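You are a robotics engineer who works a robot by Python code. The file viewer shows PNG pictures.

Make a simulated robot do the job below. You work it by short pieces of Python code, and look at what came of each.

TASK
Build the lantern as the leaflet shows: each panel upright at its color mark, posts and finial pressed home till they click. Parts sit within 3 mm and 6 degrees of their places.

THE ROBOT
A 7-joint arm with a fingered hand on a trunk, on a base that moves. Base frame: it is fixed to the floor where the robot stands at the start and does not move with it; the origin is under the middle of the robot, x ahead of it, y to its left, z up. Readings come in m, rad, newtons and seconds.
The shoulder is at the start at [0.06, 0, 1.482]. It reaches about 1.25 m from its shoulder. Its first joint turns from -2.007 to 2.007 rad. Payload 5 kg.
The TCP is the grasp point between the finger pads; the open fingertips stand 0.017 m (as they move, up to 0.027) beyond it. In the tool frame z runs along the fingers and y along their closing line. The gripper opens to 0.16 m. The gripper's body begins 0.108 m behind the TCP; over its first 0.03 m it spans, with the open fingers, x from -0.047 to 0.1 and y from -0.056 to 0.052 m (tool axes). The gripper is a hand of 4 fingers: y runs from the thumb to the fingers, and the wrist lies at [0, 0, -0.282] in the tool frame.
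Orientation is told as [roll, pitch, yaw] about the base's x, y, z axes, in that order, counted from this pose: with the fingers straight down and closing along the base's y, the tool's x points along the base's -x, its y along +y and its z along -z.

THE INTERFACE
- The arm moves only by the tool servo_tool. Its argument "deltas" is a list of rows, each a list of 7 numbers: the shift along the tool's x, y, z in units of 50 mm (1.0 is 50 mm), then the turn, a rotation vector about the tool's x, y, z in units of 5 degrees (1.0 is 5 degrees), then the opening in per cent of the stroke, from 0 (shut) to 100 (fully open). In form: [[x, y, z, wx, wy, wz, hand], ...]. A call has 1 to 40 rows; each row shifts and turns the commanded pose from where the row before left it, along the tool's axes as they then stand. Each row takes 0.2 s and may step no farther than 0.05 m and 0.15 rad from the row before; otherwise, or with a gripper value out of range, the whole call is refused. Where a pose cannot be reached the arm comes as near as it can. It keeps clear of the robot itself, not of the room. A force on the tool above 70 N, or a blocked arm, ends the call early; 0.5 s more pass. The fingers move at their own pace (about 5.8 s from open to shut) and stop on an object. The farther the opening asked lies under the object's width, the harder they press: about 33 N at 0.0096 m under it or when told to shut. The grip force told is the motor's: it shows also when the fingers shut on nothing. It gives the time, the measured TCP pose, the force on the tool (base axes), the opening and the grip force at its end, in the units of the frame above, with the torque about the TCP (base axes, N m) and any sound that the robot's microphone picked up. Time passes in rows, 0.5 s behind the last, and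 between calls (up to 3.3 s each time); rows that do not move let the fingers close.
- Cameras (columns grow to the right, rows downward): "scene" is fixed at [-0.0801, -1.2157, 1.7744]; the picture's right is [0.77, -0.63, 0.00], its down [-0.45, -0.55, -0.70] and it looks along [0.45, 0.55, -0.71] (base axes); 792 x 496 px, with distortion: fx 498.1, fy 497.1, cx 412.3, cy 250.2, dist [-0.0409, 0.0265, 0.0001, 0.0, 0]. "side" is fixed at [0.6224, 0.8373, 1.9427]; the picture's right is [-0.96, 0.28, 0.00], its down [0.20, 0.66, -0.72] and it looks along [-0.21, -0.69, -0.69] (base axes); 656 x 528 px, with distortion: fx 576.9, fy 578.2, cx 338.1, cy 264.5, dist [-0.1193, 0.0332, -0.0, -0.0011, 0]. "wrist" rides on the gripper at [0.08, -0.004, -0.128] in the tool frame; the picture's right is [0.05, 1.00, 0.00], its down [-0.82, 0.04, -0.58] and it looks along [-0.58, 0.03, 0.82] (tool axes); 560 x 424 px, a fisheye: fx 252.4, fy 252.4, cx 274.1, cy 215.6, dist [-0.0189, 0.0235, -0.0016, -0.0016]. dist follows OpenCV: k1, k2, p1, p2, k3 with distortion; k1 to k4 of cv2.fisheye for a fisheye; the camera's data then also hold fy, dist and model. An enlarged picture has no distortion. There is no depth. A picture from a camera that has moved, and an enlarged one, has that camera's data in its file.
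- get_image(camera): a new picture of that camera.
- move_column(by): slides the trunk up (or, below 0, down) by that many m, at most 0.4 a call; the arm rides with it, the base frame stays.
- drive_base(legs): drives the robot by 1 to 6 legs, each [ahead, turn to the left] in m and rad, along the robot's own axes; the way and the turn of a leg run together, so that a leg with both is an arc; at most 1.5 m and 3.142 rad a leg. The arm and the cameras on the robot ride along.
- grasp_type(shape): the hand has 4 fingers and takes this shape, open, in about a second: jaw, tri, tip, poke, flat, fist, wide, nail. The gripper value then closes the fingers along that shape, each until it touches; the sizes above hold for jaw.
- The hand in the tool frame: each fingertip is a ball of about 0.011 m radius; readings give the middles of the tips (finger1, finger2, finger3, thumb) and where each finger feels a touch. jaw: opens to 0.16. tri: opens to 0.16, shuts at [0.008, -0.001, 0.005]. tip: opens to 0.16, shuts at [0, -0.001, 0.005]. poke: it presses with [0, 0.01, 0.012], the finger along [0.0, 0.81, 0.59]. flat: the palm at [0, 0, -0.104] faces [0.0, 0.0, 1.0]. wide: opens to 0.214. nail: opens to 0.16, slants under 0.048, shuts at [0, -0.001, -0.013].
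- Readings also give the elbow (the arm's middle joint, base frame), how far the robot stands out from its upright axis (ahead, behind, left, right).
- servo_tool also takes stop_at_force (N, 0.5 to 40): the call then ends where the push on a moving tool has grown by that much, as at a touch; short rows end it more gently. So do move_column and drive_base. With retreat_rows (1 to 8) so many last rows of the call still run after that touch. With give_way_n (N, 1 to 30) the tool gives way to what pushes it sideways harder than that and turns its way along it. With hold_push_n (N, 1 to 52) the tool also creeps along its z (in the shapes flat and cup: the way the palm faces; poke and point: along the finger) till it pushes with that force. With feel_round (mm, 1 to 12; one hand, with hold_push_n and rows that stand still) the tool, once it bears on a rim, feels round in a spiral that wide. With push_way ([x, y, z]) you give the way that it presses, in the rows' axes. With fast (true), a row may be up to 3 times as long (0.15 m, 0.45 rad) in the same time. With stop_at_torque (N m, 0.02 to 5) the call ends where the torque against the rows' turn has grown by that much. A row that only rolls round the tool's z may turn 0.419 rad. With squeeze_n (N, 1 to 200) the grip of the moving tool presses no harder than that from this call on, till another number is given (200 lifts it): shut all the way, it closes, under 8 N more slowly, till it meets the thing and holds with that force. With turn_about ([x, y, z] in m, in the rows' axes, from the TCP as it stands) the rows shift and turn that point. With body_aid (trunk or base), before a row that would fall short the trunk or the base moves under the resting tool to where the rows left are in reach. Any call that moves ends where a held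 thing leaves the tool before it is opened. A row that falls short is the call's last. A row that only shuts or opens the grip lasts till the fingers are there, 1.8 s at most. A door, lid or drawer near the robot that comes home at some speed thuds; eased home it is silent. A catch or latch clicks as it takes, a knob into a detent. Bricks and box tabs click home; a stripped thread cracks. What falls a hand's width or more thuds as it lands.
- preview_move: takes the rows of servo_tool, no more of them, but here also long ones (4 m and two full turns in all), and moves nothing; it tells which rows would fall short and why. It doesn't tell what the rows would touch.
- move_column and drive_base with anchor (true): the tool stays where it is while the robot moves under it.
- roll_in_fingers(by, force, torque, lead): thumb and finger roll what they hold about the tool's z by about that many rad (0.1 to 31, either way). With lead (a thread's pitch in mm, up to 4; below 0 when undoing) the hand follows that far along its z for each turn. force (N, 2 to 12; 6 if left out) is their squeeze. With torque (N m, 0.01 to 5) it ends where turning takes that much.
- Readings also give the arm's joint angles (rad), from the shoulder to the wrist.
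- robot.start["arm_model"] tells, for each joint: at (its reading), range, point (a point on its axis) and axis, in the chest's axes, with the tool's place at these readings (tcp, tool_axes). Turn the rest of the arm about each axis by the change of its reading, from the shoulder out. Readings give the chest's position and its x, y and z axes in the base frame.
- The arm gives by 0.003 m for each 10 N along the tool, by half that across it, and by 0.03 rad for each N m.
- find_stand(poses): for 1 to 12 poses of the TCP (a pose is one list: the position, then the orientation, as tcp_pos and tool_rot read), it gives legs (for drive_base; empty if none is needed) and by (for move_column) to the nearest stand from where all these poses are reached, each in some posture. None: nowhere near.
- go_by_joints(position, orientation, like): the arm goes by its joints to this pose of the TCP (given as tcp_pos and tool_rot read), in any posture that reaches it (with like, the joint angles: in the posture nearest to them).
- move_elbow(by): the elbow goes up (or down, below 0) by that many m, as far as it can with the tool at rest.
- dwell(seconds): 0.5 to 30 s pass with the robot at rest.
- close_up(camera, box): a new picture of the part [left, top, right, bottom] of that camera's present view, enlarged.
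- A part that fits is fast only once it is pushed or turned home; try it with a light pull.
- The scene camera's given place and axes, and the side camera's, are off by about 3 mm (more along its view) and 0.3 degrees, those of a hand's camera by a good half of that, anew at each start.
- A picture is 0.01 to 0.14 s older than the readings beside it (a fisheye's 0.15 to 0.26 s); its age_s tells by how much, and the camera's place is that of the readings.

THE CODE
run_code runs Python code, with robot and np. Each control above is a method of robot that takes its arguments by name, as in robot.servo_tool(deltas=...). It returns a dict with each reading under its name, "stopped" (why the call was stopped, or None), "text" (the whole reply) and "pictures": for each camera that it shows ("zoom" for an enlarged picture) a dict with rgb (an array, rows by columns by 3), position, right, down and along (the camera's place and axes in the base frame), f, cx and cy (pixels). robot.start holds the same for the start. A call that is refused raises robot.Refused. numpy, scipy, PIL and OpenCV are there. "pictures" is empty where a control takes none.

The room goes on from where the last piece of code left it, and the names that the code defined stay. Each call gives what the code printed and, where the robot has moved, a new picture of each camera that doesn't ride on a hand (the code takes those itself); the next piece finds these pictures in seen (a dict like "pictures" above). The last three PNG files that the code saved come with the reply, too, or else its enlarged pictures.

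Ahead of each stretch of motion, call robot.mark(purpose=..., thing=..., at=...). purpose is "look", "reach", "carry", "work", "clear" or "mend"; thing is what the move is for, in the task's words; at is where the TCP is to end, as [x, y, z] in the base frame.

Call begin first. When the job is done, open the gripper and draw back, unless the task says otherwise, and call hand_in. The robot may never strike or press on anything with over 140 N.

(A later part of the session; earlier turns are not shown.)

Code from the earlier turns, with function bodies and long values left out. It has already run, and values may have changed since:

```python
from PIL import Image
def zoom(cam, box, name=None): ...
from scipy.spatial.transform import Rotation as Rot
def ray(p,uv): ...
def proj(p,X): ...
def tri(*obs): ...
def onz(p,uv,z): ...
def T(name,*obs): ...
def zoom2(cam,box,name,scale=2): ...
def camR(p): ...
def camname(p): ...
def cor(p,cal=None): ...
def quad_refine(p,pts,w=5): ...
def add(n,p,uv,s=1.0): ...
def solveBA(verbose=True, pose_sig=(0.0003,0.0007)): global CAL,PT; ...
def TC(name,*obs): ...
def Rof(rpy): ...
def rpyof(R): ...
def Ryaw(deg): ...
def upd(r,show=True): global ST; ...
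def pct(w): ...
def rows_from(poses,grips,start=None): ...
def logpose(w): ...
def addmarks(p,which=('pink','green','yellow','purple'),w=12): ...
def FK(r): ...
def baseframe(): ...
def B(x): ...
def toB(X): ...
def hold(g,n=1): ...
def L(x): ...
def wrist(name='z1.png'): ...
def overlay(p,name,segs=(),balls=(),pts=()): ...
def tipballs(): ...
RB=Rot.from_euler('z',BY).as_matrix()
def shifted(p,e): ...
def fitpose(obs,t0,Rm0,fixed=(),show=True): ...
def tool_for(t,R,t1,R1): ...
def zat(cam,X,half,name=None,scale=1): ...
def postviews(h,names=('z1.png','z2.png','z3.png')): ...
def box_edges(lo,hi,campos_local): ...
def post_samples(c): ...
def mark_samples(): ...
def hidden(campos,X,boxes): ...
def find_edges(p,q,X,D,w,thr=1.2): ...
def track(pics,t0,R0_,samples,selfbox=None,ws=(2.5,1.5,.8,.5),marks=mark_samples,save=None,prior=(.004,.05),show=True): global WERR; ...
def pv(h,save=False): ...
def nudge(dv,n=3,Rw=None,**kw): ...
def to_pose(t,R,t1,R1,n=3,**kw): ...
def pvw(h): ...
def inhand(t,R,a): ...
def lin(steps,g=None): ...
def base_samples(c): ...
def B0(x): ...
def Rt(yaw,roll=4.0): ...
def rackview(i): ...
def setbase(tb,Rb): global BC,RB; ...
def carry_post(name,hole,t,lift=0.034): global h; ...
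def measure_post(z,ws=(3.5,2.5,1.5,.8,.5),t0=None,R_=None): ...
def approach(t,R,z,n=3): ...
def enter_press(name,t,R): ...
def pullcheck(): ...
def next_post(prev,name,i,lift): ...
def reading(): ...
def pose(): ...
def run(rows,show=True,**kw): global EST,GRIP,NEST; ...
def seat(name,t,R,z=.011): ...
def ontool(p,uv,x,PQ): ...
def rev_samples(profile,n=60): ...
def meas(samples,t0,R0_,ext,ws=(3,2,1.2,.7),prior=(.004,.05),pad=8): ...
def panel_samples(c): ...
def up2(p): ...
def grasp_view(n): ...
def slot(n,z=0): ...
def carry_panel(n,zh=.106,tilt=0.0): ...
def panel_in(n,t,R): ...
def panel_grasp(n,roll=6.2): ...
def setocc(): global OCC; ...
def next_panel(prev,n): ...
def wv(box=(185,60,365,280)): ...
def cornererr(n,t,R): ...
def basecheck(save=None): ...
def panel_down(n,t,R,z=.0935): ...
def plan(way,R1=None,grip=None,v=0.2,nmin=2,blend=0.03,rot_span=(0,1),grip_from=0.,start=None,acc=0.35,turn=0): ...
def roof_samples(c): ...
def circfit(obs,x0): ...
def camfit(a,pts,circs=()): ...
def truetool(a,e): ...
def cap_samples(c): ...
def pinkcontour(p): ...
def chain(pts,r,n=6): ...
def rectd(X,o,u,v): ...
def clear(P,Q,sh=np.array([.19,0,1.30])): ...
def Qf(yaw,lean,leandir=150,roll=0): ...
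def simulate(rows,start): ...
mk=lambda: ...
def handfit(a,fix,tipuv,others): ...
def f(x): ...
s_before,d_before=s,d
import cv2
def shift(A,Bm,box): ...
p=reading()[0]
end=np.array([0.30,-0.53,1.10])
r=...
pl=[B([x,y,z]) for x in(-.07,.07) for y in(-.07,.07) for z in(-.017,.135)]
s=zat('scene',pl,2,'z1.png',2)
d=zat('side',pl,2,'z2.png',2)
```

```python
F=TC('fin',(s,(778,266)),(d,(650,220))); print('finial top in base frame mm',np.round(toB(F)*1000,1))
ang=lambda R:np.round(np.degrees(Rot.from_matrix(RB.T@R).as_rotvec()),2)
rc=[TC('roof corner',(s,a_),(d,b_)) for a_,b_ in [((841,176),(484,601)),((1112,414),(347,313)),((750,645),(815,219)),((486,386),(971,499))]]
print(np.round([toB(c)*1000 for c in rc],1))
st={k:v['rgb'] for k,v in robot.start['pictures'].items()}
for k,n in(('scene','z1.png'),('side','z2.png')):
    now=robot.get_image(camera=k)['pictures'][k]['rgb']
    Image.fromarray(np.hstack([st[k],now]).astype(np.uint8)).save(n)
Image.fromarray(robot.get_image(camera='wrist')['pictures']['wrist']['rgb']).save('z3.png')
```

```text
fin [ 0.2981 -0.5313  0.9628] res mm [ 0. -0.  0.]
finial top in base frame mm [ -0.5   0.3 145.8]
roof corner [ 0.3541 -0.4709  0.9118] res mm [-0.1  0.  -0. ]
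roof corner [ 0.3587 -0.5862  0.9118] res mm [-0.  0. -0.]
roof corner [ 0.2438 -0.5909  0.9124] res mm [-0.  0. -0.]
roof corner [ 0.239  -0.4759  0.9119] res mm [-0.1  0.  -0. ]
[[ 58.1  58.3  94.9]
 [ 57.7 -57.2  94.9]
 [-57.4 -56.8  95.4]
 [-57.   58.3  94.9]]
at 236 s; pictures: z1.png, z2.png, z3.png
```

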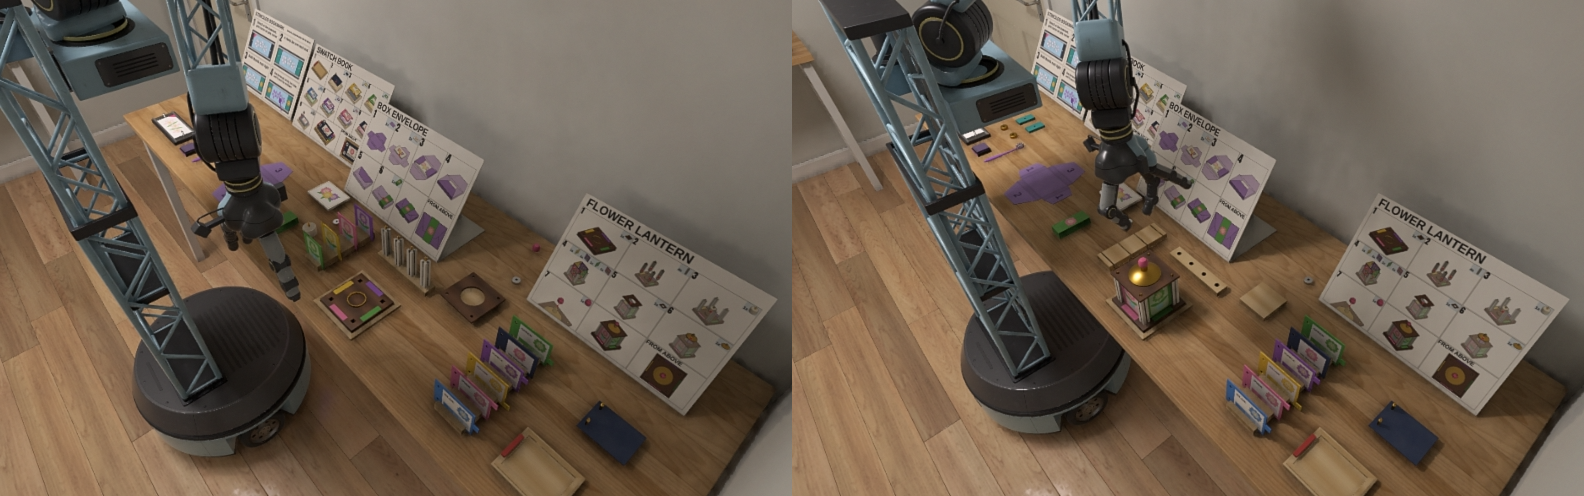

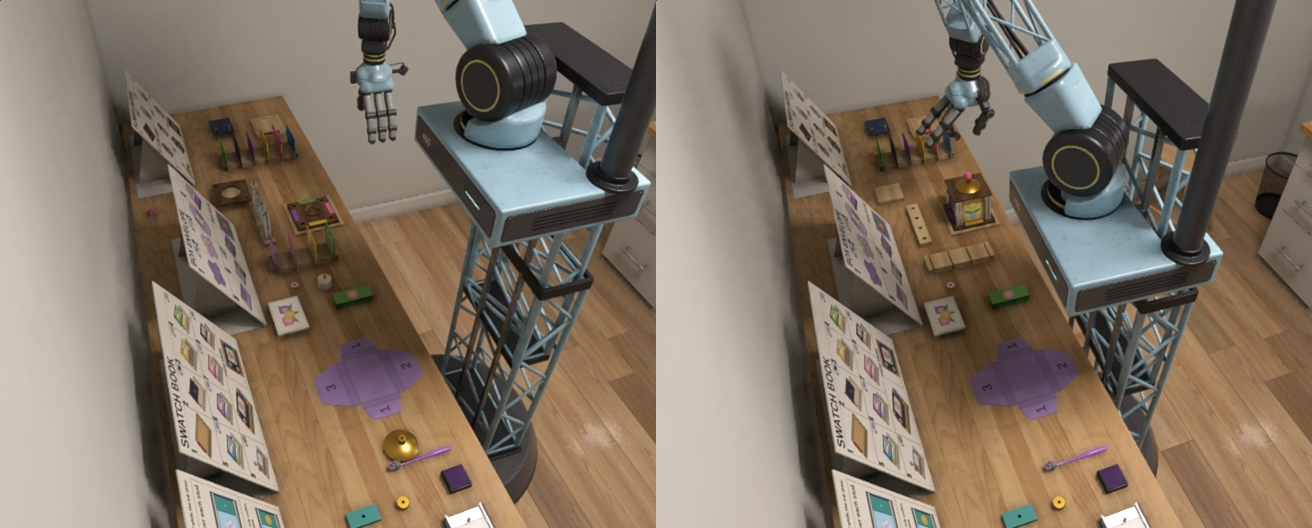

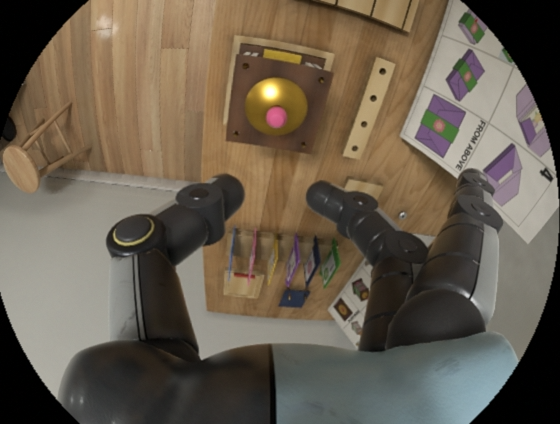

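Request:
hand_in()

```text
Handed in.
```

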